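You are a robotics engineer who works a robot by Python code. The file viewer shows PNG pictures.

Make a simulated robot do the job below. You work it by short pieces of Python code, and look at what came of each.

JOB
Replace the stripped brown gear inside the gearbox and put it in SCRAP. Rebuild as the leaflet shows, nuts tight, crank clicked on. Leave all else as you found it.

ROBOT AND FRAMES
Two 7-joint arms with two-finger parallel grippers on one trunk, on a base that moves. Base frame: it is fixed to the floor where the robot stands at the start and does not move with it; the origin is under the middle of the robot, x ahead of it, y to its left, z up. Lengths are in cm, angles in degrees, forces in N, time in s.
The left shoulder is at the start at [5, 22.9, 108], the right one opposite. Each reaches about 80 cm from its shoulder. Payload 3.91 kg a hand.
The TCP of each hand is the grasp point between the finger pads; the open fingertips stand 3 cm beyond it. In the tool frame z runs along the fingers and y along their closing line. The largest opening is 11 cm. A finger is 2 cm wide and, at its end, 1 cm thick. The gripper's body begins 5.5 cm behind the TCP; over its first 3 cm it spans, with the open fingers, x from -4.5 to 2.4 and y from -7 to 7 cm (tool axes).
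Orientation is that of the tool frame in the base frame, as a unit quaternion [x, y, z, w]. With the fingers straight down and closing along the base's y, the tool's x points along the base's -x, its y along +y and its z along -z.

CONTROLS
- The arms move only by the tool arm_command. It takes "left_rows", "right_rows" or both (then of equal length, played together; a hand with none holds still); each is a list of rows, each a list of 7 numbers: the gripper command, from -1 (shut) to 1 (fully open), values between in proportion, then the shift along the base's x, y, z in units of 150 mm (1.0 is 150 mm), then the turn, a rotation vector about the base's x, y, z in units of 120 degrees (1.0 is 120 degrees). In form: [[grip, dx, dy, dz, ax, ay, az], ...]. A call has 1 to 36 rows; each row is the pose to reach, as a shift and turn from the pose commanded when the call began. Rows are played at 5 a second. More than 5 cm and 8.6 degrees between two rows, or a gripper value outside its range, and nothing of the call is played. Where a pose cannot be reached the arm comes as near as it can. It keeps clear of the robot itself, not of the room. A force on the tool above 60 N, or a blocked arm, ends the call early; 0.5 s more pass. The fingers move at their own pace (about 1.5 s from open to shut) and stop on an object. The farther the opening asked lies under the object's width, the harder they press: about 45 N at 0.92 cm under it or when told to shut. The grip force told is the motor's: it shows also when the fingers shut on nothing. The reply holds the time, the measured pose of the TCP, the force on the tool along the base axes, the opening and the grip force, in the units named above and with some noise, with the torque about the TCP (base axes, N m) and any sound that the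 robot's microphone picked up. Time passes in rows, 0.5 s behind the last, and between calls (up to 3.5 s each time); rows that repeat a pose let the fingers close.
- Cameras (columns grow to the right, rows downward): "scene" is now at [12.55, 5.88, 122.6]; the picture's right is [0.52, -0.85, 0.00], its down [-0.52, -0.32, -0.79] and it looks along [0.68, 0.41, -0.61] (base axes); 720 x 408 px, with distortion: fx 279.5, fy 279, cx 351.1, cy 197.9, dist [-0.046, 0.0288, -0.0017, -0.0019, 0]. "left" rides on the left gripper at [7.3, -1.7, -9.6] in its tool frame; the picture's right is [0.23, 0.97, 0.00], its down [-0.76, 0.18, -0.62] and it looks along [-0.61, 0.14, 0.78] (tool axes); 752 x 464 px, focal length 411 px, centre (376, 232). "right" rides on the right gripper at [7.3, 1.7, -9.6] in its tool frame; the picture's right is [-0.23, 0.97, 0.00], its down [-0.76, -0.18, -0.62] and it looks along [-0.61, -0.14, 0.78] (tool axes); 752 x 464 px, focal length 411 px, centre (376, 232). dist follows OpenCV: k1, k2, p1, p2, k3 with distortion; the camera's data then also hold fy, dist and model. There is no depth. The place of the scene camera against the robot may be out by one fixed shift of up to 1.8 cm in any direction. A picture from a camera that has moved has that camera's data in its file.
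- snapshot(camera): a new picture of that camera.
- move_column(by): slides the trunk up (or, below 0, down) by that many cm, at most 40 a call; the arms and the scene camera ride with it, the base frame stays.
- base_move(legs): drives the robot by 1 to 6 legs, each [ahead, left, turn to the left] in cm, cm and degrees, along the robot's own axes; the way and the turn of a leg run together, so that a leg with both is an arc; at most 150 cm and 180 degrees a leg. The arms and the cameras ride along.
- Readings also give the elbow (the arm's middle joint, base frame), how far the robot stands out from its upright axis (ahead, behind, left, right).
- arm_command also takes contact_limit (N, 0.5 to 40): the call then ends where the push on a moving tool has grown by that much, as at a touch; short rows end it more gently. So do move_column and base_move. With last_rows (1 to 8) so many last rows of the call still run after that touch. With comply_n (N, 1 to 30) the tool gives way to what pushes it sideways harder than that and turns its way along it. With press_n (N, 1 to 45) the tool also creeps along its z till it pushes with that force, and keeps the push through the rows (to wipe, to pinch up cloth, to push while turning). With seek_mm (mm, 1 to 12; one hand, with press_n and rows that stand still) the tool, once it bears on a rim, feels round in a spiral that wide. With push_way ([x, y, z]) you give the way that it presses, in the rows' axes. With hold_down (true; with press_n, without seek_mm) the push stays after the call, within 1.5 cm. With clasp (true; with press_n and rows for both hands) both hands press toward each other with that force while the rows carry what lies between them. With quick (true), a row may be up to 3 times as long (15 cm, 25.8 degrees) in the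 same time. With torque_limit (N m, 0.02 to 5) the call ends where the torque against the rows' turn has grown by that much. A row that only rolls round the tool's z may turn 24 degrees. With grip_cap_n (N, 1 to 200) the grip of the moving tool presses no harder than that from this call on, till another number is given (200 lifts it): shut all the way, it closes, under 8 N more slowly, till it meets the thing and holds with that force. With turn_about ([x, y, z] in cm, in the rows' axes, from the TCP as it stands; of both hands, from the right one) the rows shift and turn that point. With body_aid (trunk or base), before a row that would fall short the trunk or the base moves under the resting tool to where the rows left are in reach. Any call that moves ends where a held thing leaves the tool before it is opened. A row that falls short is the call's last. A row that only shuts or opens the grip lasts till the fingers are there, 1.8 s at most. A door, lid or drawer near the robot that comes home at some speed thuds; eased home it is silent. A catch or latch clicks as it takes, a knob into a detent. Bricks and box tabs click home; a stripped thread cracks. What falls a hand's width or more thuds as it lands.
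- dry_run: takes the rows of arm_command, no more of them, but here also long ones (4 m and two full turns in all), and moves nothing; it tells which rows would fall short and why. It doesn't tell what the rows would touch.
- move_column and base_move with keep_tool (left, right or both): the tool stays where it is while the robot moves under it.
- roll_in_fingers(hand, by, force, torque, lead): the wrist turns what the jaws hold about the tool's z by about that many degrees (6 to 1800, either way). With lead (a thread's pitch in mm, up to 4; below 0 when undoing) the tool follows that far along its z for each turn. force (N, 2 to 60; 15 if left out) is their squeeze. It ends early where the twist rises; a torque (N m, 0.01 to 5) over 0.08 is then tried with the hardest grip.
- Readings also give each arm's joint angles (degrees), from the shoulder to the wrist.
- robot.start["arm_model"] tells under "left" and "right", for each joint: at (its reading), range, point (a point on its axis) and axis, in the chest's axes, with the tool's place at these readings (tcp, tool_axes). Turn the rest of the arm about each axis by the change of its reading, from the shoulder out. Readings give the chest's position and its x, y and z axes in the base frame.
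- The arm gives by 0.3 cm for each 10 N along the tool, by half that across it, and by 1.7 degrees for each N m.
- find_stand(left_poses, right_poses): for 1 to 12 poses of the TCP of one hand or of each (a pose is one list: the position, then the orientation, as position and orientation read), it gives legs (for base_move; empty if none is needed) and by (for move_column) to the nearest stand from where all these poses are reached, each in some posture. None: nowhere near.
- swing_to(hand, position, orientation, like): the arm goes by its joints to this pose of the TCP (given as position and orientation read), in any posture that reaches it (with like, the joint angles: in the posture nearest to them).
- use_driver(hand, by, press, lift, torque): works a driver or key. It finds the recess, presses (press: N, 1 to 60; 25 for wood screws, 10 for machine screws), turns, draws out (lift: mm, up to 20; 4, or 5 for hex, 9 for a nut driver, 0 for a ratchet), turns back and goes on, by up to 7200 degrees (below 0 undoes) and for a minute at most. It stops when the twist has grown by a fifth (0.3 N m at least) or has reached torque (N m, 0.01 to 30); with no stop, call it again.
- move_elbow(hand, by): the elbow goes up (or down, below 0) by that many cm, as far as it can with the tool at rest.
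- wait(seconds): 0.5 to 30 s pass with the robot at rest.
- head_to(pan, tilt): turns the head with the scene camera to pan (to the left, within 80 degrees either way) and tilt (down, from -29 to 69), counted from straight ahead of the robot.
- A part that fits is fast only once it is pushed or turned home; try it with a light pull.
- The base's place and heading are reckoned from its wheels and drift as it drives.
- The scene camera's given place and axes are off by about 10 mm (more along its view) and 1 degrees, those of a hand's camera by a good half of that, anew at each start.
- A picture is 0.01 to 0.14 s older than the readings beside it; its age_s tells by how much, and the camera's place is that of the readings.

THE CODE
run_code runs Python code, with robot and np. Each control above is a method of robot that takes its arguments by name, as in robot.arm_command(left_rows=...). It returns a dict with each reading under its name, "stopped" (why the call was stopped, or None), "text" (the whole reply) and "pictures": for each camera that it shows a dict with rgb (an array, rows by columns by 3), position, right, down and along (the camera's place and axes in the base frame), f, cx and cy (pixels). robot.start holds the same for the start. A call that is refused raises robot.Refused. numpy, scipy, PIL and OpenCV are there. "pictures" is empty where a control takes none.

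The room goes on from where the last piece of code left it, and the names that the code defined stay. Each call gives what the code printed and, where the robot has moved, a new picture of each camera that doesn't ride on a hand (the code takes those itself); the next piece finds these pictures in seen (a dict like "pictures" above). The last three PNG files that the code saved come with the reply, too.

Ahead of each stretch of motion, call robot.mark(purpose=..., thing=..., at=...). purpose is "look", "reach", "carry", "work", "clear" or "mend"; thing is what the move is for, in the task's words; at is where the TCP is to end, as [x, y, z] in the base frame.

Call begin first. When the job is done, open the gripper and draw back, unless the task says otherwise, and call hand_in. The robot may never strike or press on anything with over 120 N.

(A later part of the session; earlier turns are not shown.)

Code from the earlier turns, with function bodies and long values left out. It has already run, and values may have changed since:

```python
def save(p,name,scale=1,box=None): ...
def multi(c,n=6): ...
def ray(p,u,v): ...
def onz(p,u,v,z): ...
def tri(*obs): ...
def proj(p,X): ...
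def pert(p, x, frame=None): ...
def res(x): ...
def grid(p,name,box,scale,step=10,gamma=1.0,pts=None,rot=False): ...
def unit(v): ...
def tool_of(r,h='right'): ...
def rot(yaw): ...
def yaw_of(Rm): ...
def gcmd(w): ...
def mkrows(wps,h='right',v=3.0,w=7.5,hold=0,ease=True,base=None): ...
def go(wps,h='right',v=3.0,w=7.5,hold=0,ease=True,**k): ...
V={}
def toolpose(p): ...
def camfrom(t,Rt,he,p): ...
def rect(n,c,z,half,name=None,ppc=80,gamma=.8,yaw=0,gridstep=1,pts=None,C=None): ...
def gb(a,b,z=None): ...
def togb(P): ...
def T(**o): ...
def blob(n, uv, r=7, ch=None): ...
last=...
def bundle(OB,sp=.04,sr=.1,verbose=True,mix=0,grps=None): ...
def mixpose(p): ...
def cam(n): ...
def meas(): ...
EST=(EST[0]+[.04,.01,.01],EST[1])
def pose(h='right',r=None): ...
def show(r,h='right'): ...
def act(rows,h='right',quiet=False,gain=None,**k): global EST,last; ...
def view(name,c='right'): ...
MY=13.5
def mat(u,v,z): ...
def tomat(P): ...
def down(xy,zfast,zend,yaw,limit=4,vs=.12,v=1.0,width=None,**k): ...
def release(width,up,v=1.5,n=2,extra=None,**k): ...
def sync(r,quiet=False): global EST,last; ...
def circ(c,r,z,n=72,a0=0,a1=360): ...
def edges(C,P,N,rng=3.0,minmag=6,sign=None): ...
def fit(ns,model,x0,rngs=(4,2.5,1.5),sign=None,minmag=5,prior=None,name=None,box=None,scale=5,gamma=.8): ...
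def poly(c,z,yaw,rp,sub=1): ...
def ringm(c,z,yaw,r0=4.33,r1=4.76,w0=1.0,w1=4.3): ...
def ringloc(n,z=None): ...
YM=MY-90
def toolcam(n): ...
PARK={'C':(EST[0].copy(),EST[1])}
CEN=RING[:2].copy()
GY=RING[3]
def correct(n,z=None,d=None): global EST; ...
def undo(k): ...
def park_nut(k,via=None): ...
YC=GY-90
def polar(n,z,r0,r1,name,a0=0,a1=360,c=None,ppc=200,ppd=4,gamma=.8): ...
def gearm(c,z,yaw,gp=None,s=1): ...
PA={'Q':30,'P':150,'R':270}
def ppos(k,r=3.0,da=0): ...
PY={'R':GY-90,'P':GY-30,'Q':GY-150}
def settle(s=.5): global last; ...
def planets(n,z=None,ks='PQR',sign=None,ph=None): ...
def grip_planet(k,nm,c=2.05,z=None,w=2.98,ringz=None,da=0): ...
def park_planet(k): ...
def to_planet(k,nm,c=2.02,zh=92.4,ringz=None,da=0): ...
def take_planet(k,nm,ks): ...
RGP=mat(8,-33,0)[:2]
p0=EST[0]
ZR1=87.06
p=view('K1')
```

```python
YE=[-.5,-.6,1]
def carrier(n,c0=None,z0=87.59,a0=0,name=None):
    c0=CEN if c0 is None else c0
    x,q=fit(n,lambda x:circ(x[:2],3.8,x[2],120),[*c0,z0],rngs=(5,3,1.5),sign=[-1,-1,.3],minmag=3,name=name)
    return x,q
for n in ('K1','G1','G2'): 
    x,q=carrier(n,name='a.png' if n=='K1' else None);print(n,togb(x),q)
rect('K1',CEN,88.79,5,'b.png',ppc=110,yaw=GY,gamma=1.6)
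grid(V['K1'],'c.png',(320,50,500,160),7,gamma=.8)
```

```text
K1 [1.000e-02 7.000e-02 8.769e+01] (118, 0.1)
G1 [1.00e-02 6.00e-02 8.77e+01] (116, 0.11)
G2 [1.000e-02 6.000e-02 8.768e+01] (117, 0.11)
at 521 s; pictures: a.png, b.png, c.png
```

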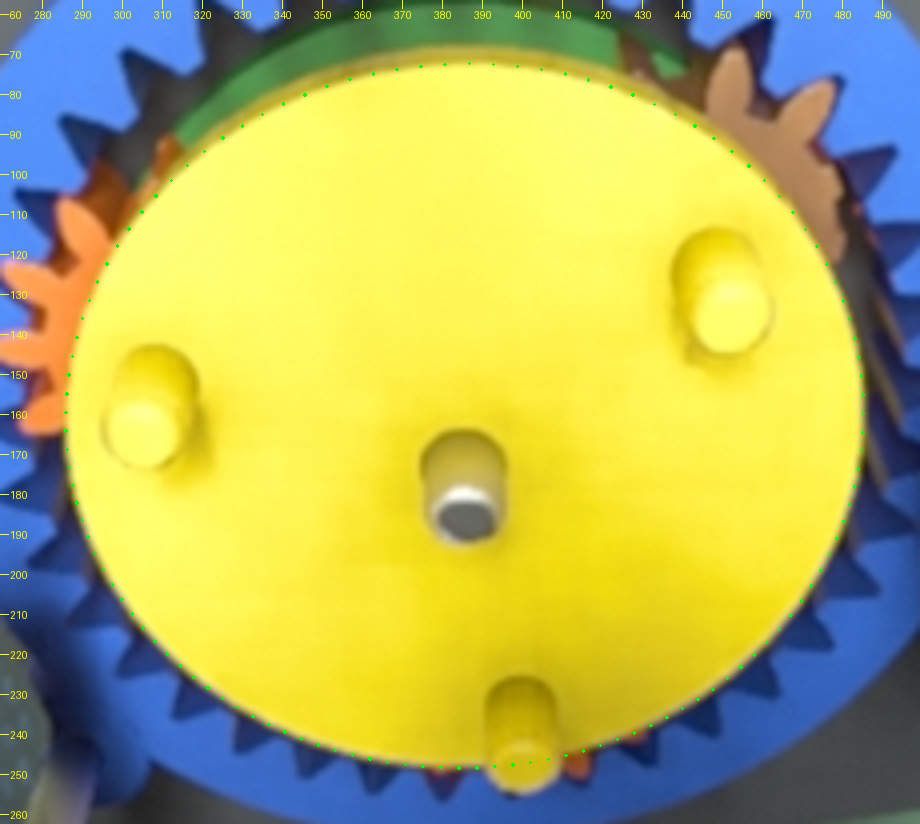

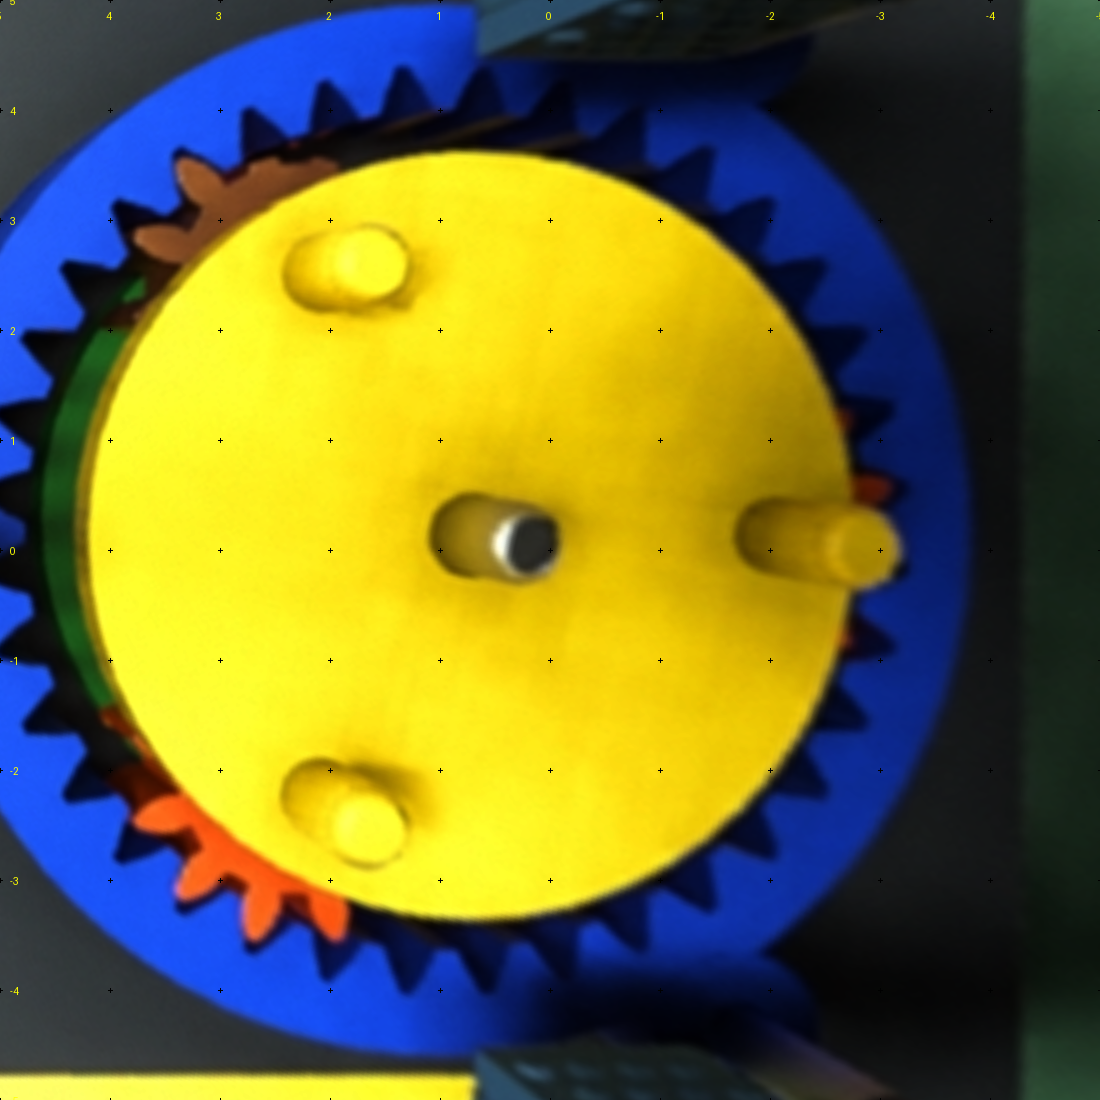

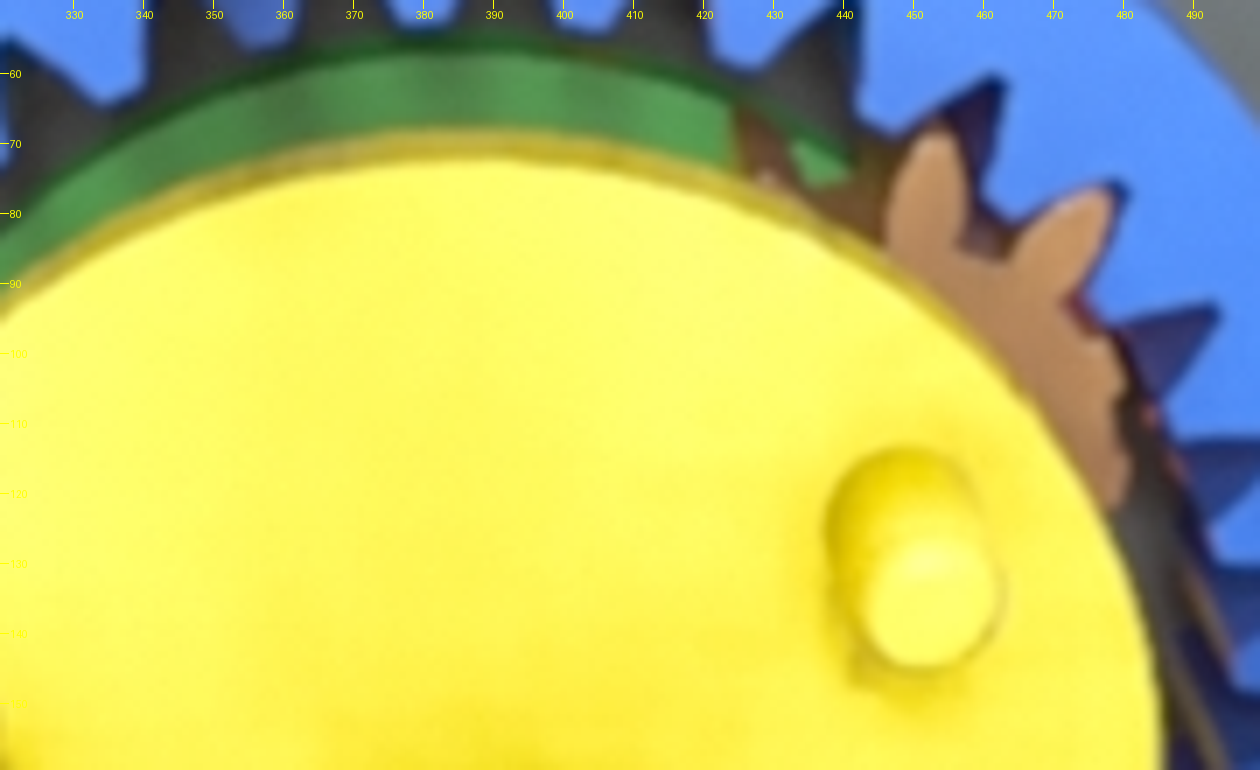

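```python
KP=mat(15.55,-17.6,0)[:2]
r=go([([*CEN,90.6],YC,8.3,.6),([*CEN,90.0],YC,8.2,.2)],ease=False,hold=2,contact_limit=3)
view('K2');correct('K2',ZR1);show(last)
assert not r['stopped']
rows=mkrows([([*CEN,EST[0][2]],YC,7.9)],ease=False);rows+=[[gcmd(7.1)]+rows[-1][1:]]*3
act(rows)
view('K3');correct('K3',ZR1);K_GRASP=(EST[0].copy(),EST[1]);show(last);print(togb(carrier('K3')[0]))
robot.mark(purpose='carry',thing='yellow carrier',at=[*KP,88.8])
r=go([(EST[0]+[0,0,3.2],EST[1])],v=.4,ease=False,hold=2,contact_limit=6)
p=view('K4');save(p,'a.png',2);save(V['K3'],'b.png',2)
```

```text
meas-exp [ 0.06 -0.12  0.07] [-0.05 -0.38 -0.06] t 522.8 pos [52.95 27.53 90.02] gb [ 0.01 -0.04] yaw -83.4 tilt [ 0.11 -0.02] F [-0.1, -0.3, 0.4] T [-0.03, 0.01, -0.02] w 8.22 g 0.1 j7 -13.5 ch 111.26 stop None {'right_mean force': [-0.28, -0.32, -0.41]}
corr [-0.118 -0.034  0.029  0.388] (125, 0.15)
t 522.8 pos [53.07 27.56 89.99] gb [ 0.13 -0.02] yaw -83.4 tilt [ 0.11 -0.02] F [-0.1, -0.3, 0.4] T [-0.03, 0.01, -0.02] w 8.22 g 0.1 j7 -13.5 ch 111.26 stop None {'right_mean force': [-0.28, -0.32, -0.41]}
meas-exp [ 0.   -0.12  0.09] [-0.14  0.1  -0.06] t 523.8 pos [52.93 27.53 90.02] gb [-0.   -0.03] yaw -83.4 tilt [-0.03 -0.04] F [0.8, -0.5, 0.5] T [-0.01, -0.02, 0.0] w 7.52 g 18.6 j7 -13.6 ch 111.26 stop None {'right_mean force': [0.16, -0.44, 0.75]}
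corr [-0.048 -0.006 -0.002  0.322] (117, 0.18)
t 523.8 pos [52.98 27.54 90.02] gb [ 0.04 -0.03] yaw -83.4 tilt [-0.03 -0.04] F [0.8, -0.5, 0.5] T [-0.01, -0.02, 0.0] w 7.52 g 18.6 j7 -13.6 ch 111.26 stop None {'right_mean force': [0.16, -0.44, 0.75]}
[4.000e-02 5.000e-02 8.768e+01]
meas-exp [-0.24  0.03  0.06] [-0.05  0.14 -0.07] t 526.0 pos [52.91 27.54 93.24] gb [-0.03 -0.02] yaw -83.4 tilt [-0.07 -0.06] F [-0.2, -1.0, 0.0] T [0.01, -0.01, -0.06] w 7.52 g 18.4 j7 -12.9 ch 111.26 stop None {'right_mean force': [-0.19, 0.17, -0.49]}
at 526 s; pictures: scene, a.png, b.png
```

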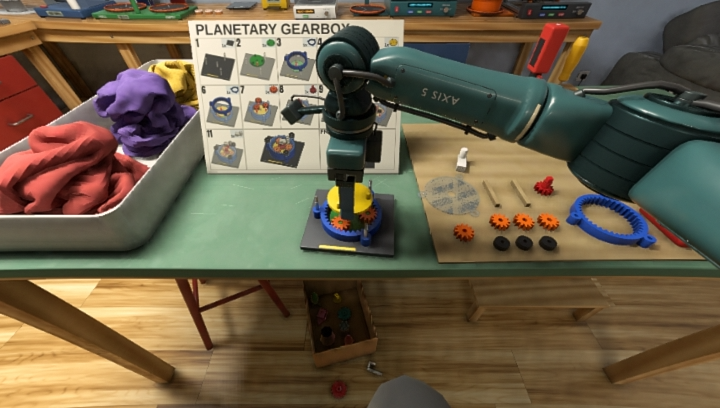

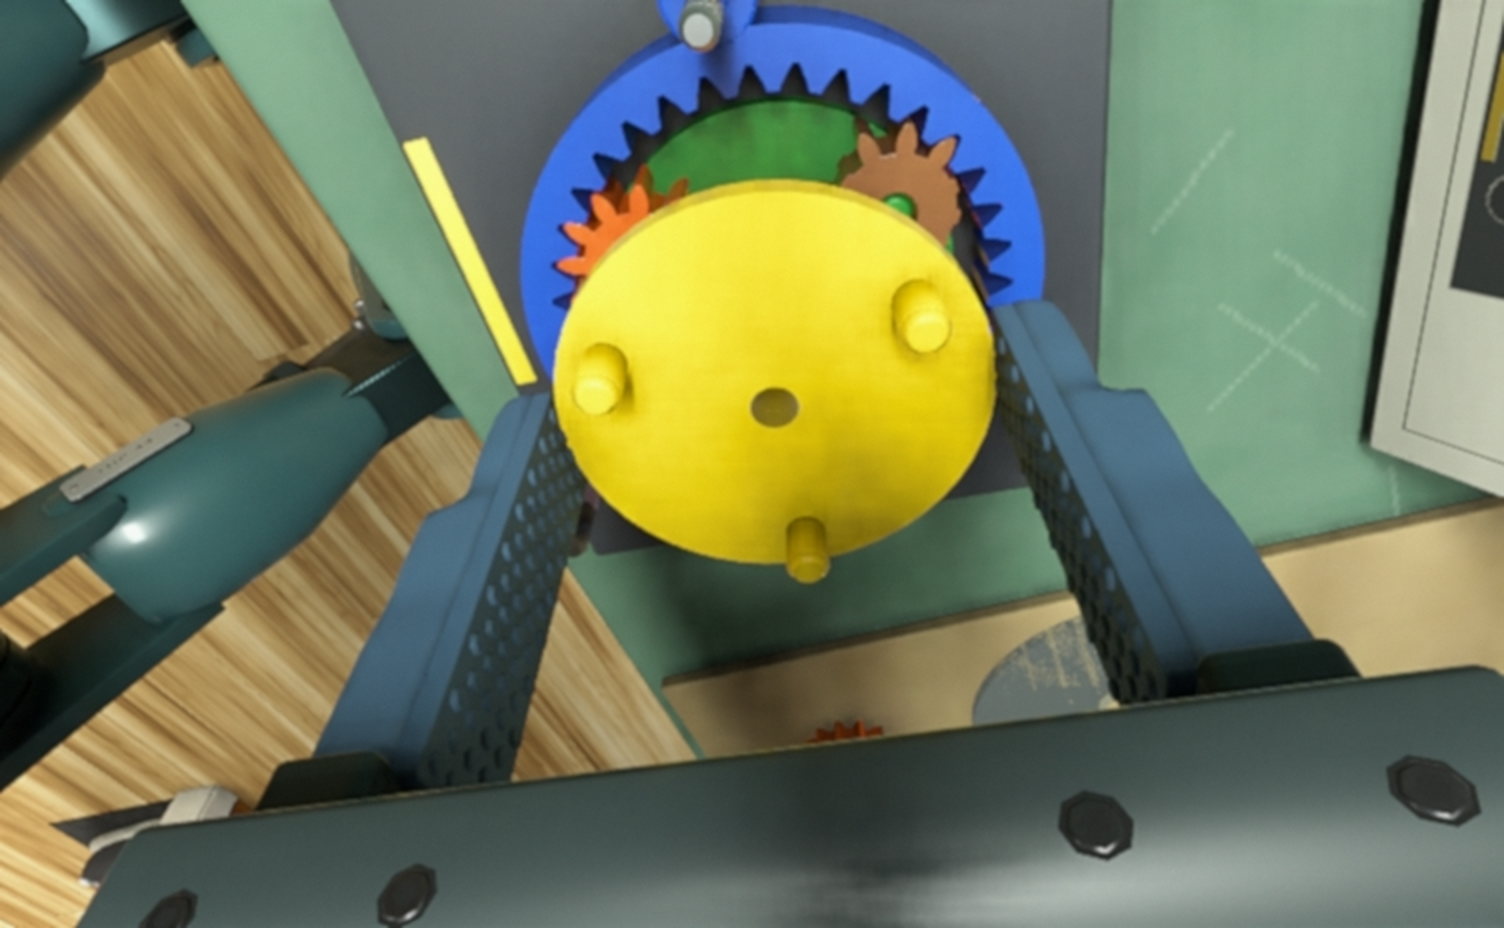

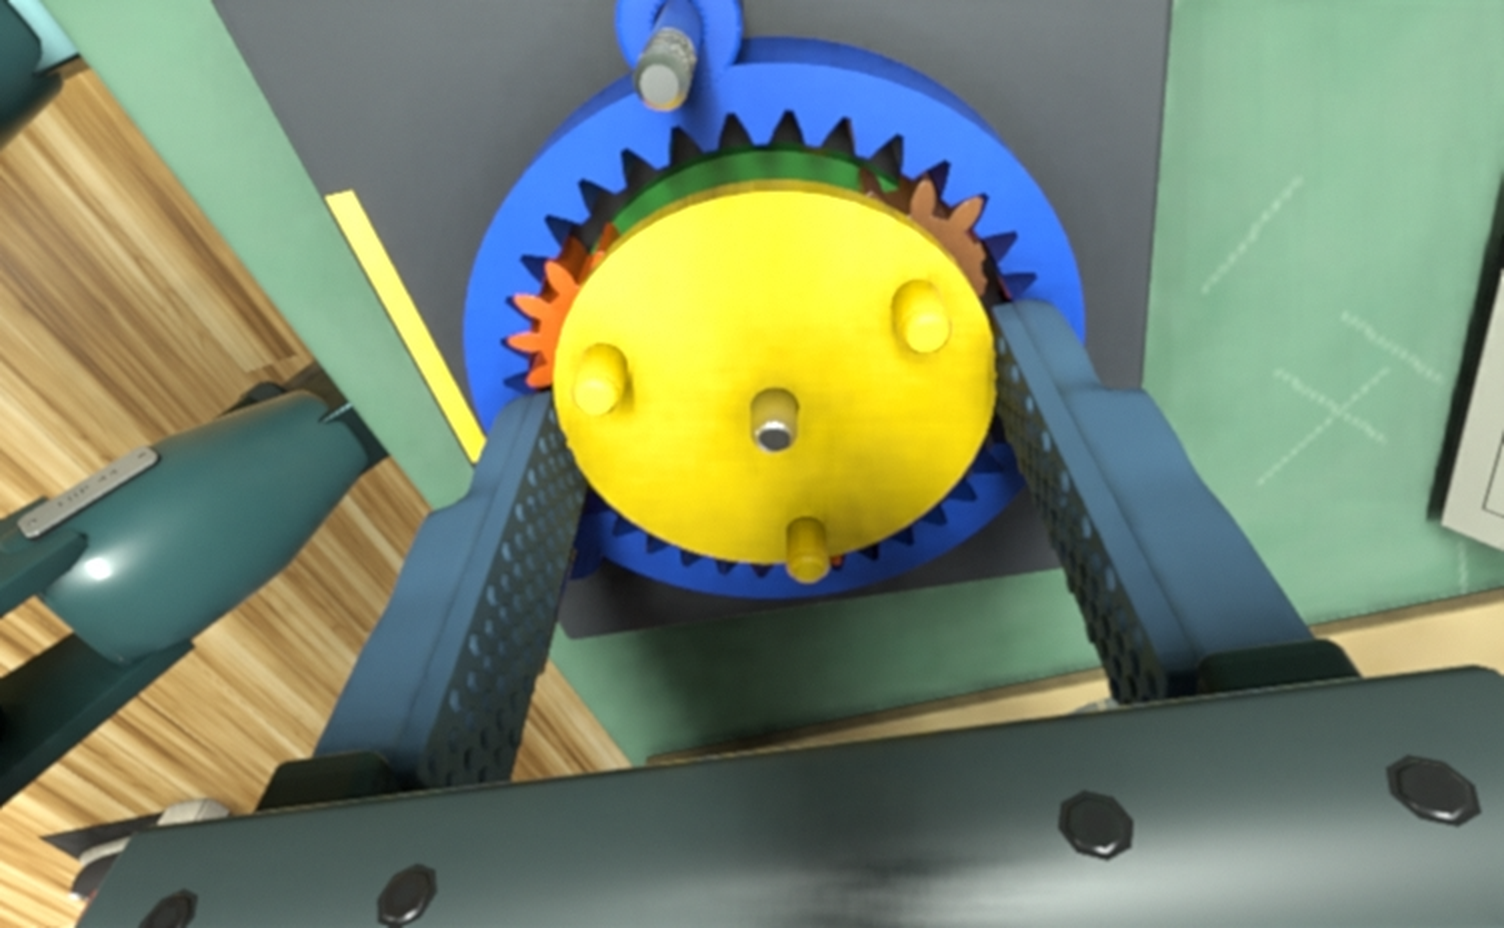

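```python
p0=EST[0]
go([(p0+[0,0,2.4],YC,None,1.5),(p0+[1.5,-5,3.1],YC+1),([*(KP+[-1.5,4]),95],YM),([*KP,92.5],YM,None,2.5),([*KP,90.1],YM,None,2)],v=4)
view('K5a')
r=down(KP,89.35,88.2,YM,limit=3)
PARK['carrier']=(EST[0].copy(),EST[1])
p=view('K5');save(p,'a.png',2)
```

```text
meas-exp [-0.13 -0.01 -0.11] [ 0.17  0.02 -0.14] t 529.2 pos [66.35 -1.34 90.03] gb [  9.99 -30.26] yaw -76.6 tilt [-0.01  0.1 ] F [-0.3, -0.6, 0.2] T [-0.01, 0.02, 0.01] w 7.52 g 18.1 j7 -58.5 ch 111.26 stop None {}
meas-exp [ 0.01 -0.01  0.78] [ 0.17 -0.03 -0.17] t 531.4 pos [66.44 -1.34 88.98] gb [ 10.07 -30.28] yaw -76.7 tilt [0.03 0.17] F [0.0, -0.8, 0.4] T [-0.01, -0.04, 0.02] w 7.52 g 18.3 j7 -58.6 ch 111.26 stop stopped in row 8 (right hand): the force on the tool changed by as much as was asked; the commanded pose now lies on the row's line, as far along as the tool got {'stopped in row 8 (right hand)': "the force on the tool changed by as much as was asked; the commanded pose now lies on the row's line, as far along as the tool got"}
at 531 s; pictures: scene, a.png
```

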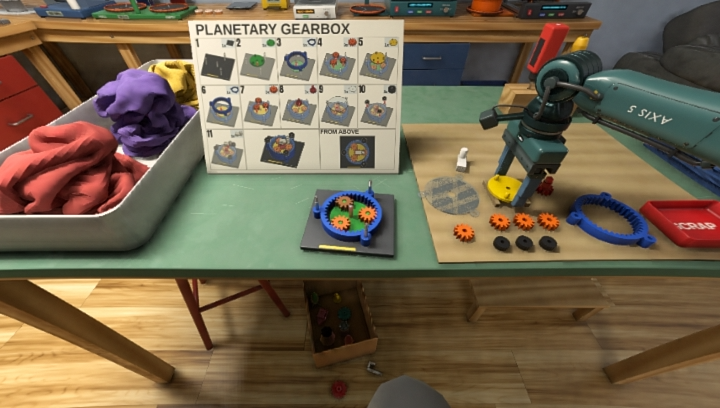

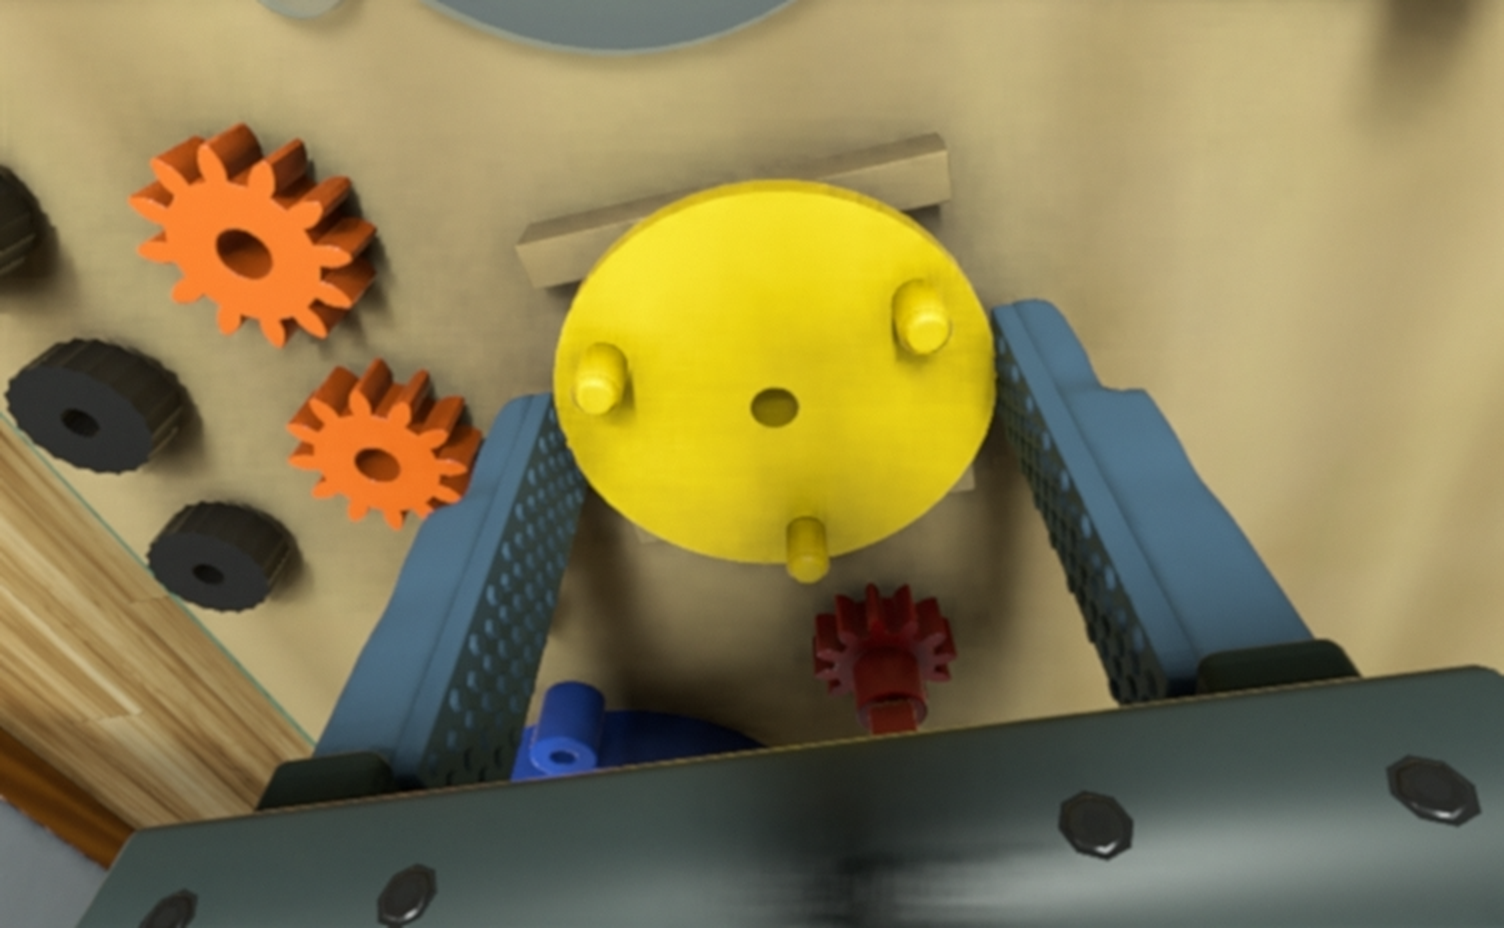

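```python
robot.mark(purpose='clear',thing='yellow carrier',at=list(EST[0]+[0,0,2.5]))
act(release(8.3,2.5,v=1.0));view('K6')
xy=ppos('Q',2.02)
robot.mark(purpose='reach',thing='brown gear',at=[*xy,89.1])
p0=EST[0]
go([(p0+[-2,5,3],YM-8,7),([*(xy+[.5,-2.5]),95.3],PY['Q'],3.75),([*xy,93.8],PY['Q'],3.75,2),([*xy,91],PY['Q'],3.75,1.5)],v=4,hold=3)
p=view('B1');correct('B1',ZR1);show(last);save(p,'a.png',2);save(V['K6'],'b.png')
rect('B1',CEN,86.99,5.5,'c.png',ppc=100,yaw=GY+30,gamma=.8)
```

```text
meas-exp [-0.1   0.02 -0.01] [-0.   -0.04  0.01] t 533.3 pos [66.41 -1.34 91.47] gb [ 10.05 -30.27] yaw -76.7 tilt [0.04 0.17] F [0.4, 0.8, 0.6] T [0.02, 0.01, -0.01] w 8.33 g 0.1 j7 -58.4 ch 111.26 stop None {}
meas-exp [-0.02  0.03  0.03] [-0.38  0.17  0.44] t 537.0 pos [54.54 28.79 91.02] gb [1.74 1.03] yaw -143.1 tilt [-0.1  -0.23] F [-0.6, -1.0, -0.6] T [0.03, 0.01, -0.01] w 3.71 g 0.1 j7 42.1 ch 111.26 stop None {'right_mean force': [-0.15, 0.32, -0.04]}
corr [-0.124 -0.039 -0.049  0.077] (105, 0.17)
t 537.0 pos [54.67 28.83 91.06] gb [1.87 1.06] yaw -143.1 tilt [-0.1  -0.23] F [-0.6, -1.0, -0.6] T [0.03, 0.01, -0.01] w 3.71 g 0.1 j7 42.1 ch 111.26 stop None {'right_mean force': [-0.15, 0.32, -0.04]}
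at 537 s; pictures: scene, a.png, b.png, c.png
```

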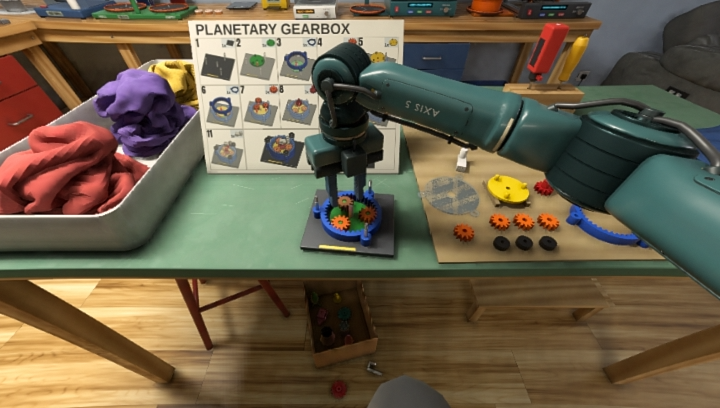

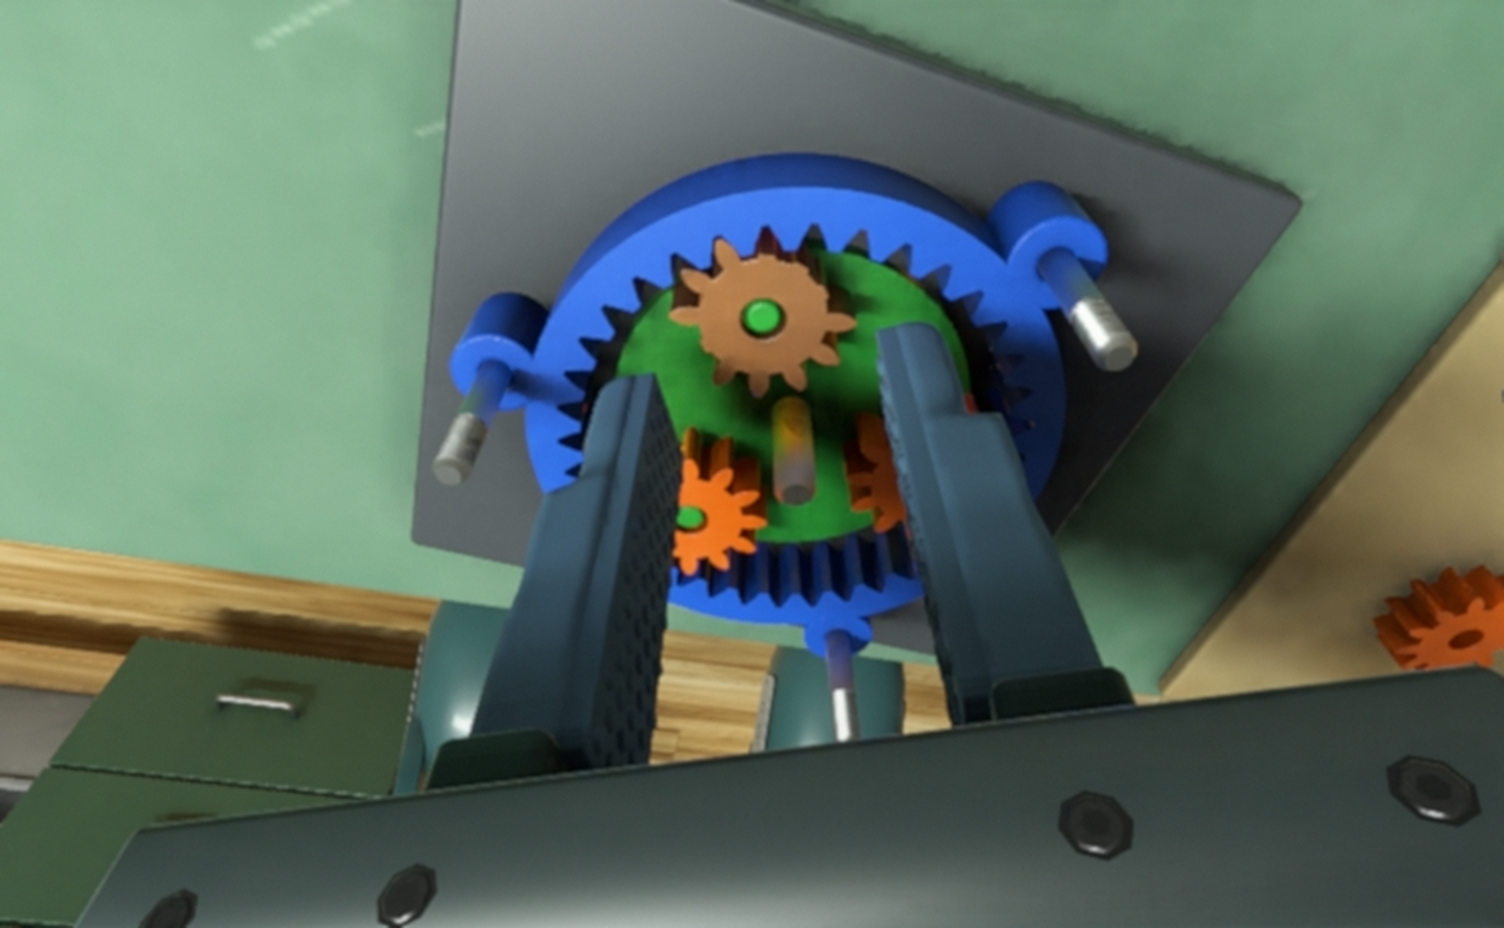

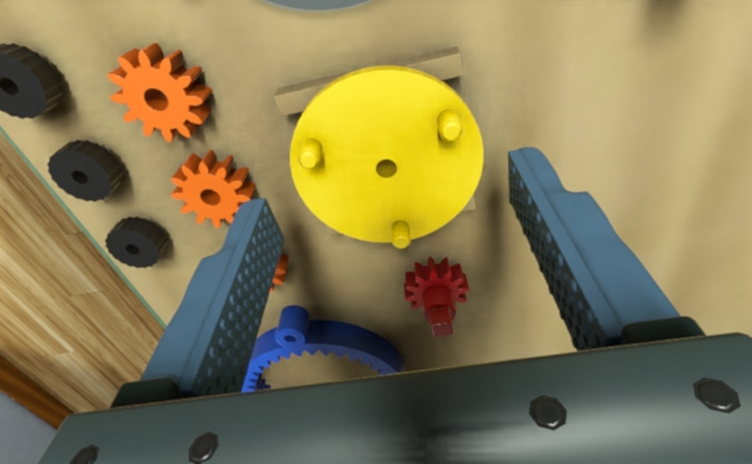

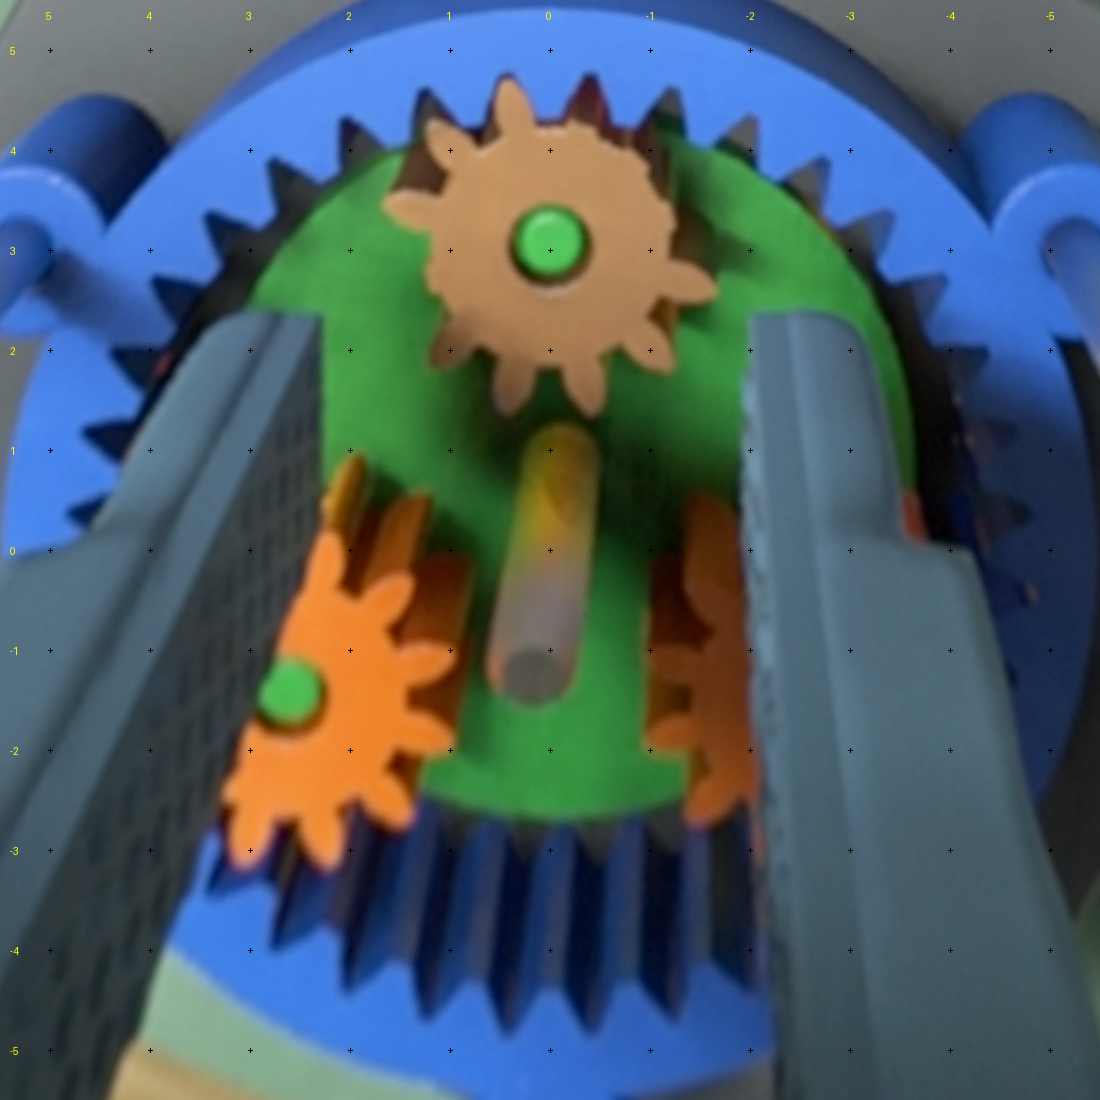

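```python
ZL=86.99
def rpos(k,X,Y,da=0):
    a=np.radians(PA[k]+da);return gb(X*np.cos(a)-Y*np.sin(a),X*np.sin(a)+Y*np.cos(a))
def torad(k,P):
    g=togb(P);a=np.radians(PA[k]);return np.array([g[0]*np.cos(a)+g[1]*np.sin(a),-g[0]*np.sin(a)+g[1]*np.cos(a)]).round(2)
planets('B1',ZL,'PR');planets('B1',ZL,'Q',sign=[-1,-.3,0])
xy=rpos('Q',2.02,-.22)
r=go([([*xy,90.2],PY['Q'],3.35,.3),([*xy,89.1],PY['Q'],3.35,.22)],ease=False,hold=2,contact_limit=2.5)
p=view('B2');correct('B2',ZR1);show(last);print(torad('Q',EST[0]));save(p,'a.png',2)
planets('B2',ZL,'Q',sign=[-1,-.3,0])
```

```text
P [-2.6   1.51] phase 14.9 (31, 0.49); R [ 0.01 -2.98] phase 15.5 (21, 0.34); 
Q [2.62 1.51] phase 15.3 (33, 0.33); 
meas-exp [-0.24 -0.13 -0.05] [-0.02  0.21  0.12] t 539.2 pos [54.61 28.55 89.08] gb [1.78 0.79] yaw -143.3 tilt [-0.06 -0.01] F [0.1, 1.1, -0.2] T [0.02, -0.01, 0.02] w 3.34 g 0.1 j7 42.5 ch 111.26 stop None {'right_mean force': [0.12, -0.13, -0.42]}
corr [0.071 0.028 0.026 0.179] (104, 0.23)
t 539.2 pos [54.54 28.53 89.06] gb [1.71 0.77] yaw -143.3 tilt [-0.06 -0.01] F [0.1, 1.1, -0.2] T [0.02, -0.01, 0.02] w 3.34 g 0.1 j7 42.5 ch 111.26 stop None {'right_mean force': [0.12, -0.13, -0.42]}
[ 1.87 -0.19]
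Q [2.62 1.51] phase 15.2 (33, 0.44);
at 539 s; pictures: scene, a.png
```

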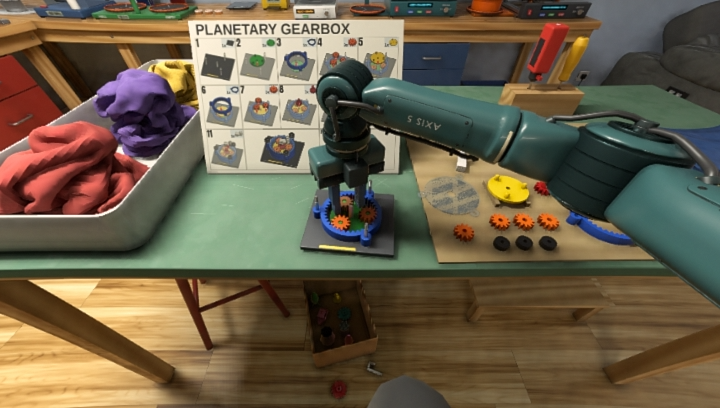

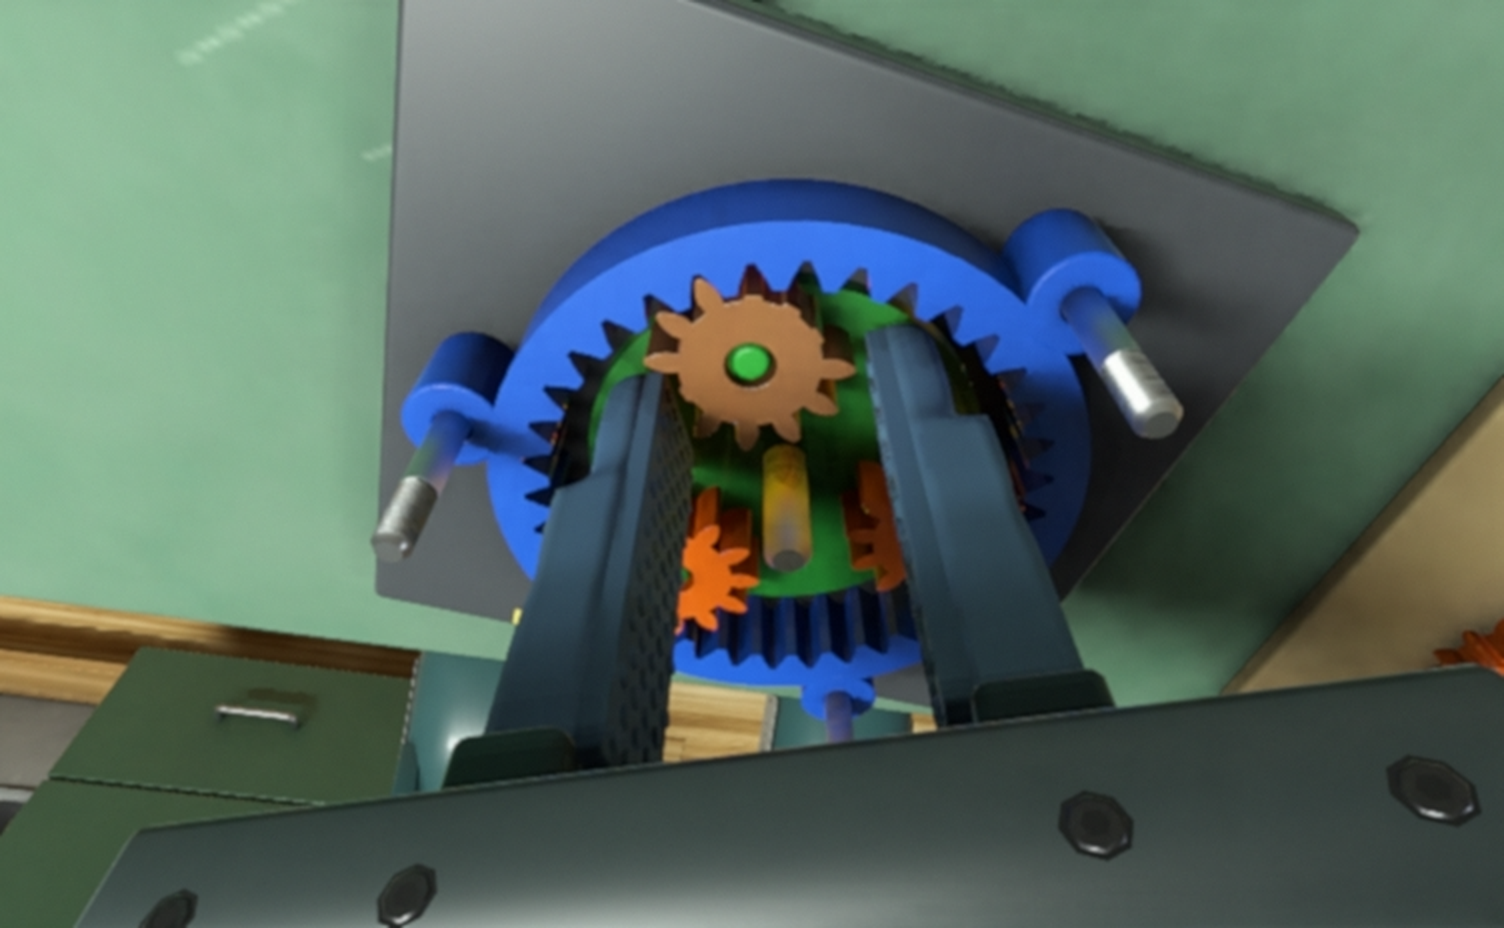

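```python
xy=rpos('Q',1.98,-.22)
rows=mkrows([([*xy,EST[0][2]],PY['Q'],3.3)],ease=False);rows+=[[gcmd(2.9)]+rows[-1][1:]]+[[gcmd(2.45)]+rows[-1][1:]]*3
act(rows)
view('B3');correct('B3',ZR1);print(torad('Q',EST[0]));planets('B3',ZL,'Q',sign=[-1,-.3,0])
SCP=mat(6.6,-47.3,0)[:2]
robot.mark(purpose='carry',thing='brown gear',at=[*SCP,88.3])
r=go([(EST[0]+[0,0,1.9],EST[1])],v=.4,ease=False,hold=1,contact_limit=5)
p=view('B4');save(p,'a.png',2)
rect('G6',SCP,87.0,8,'b.png',ppc=60,yaw=MY)
```

```text
meas-exp [-0.03 -0.05 -0.02] [ 0.11 -0.25  0.18] t 540.5 pos [54.64 28.56 89.05] gb [1.81 0.79] yaw -143.3 tilt [0.07 0.03] F [-0.2, -0.2, 0.0] T [0.0, -0.03, 0.0] w 2.79 g 14.9 j7 42.4 ch 111.26 stop None {'right_mean force': [0.03, -0.18, 0.11]}
corr [-0.05  -0.02   0.013  0.124] (108, 0.11)
[ 2.02 -0.24]
Q [2.63 1.52] phase 14.8 (33, 0.37); 
meas-exp [ 0.03 -0.05 -0.04] [ 0.01 -0.15  0.11] t 541.9 pos [54.7  28.56 90.93] gb [1.87 0.78] yaw -143.3 tilt [0.12 0.04] F [-0.5, 0.4, -1.1] T [-0.02, 0.01, -0.03] w 2.79 g 14.1 j7 42.5 ch 111.26 stop None {}
at 542 s; pictures: scene, a.png, b.png
```

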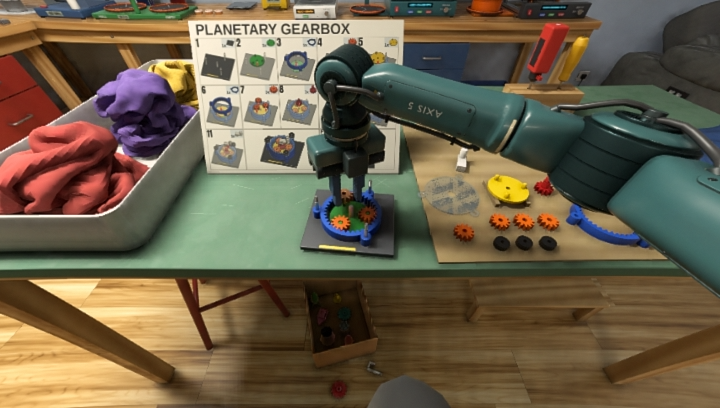

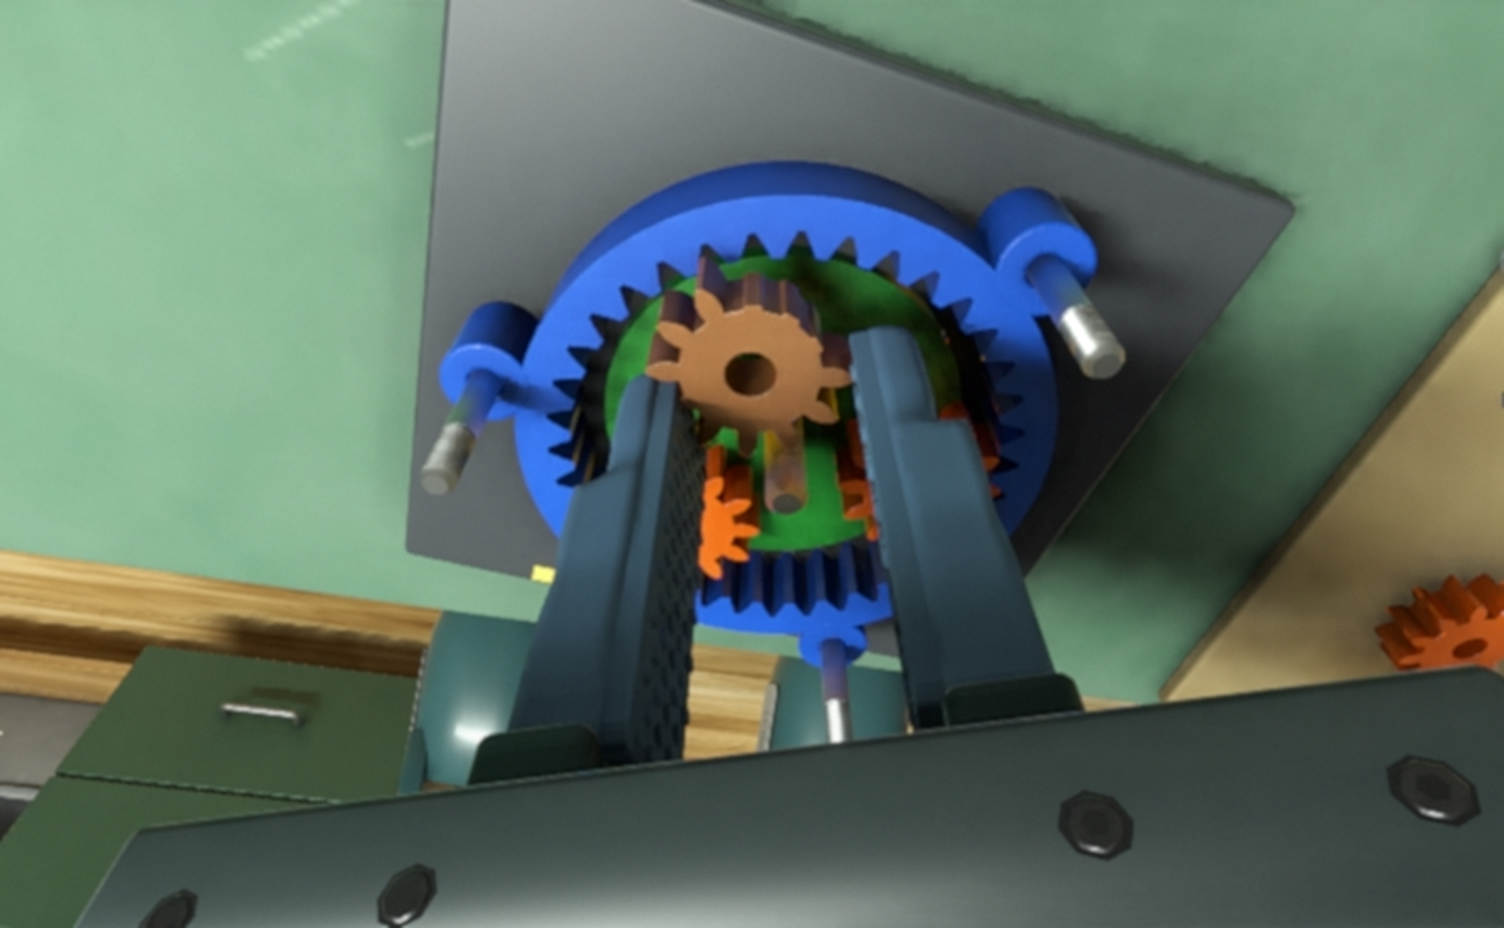

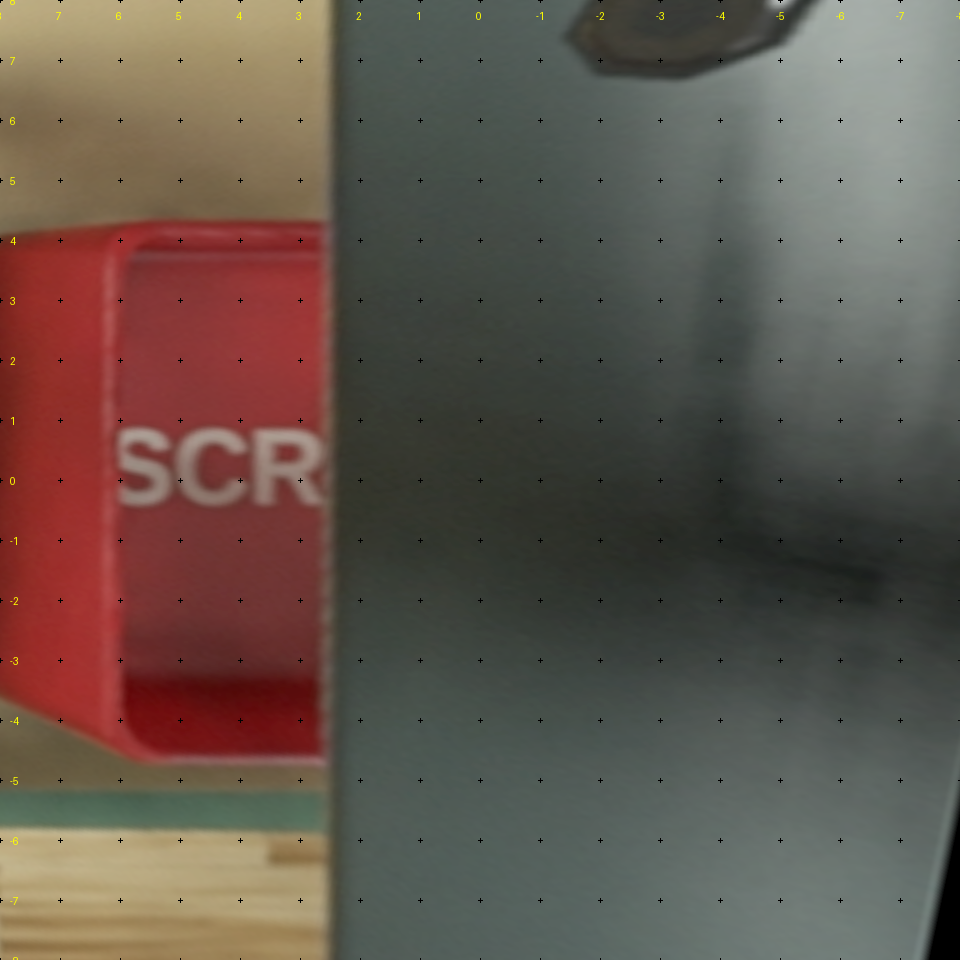

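```python
SCP=mat(6.45,-47.5,0)[:2]
p0=EST[0]
go([(p0+[0,0,3.4],PY['Q'],None,1.5),(p0+[1,-5,4.6],PY['Q']+8),([*(SCP+[-1.2,5]),95],YM),([*SCP,92.5],YM,None,2.5)],v=4.3)
p=view('B5');save(p,'b.png',2)
print(tomat(EST[0]))
rect('B5',SCP,87.0,8,'c.png',ppc=60,yaw=MY)
```

```text
meas-exp [-0.13 -0.01 -0.1 ] [ 0.11  0.26 -0.06] t 546.4 pos [ 64.48 -32.54  92.44] gb [  4.52 -61.03] yaw -76.5 tilt [-0.15  0.07] F [-0.4, -0.1, 0.3] T [0.0, -0.02, -0.02] w 2.79 g 14.5 j7 -101.8 ch 111.39 stop None {}
[  6.37 -47.49]
at 546 s; pictures: scene, b.png, c.png
```

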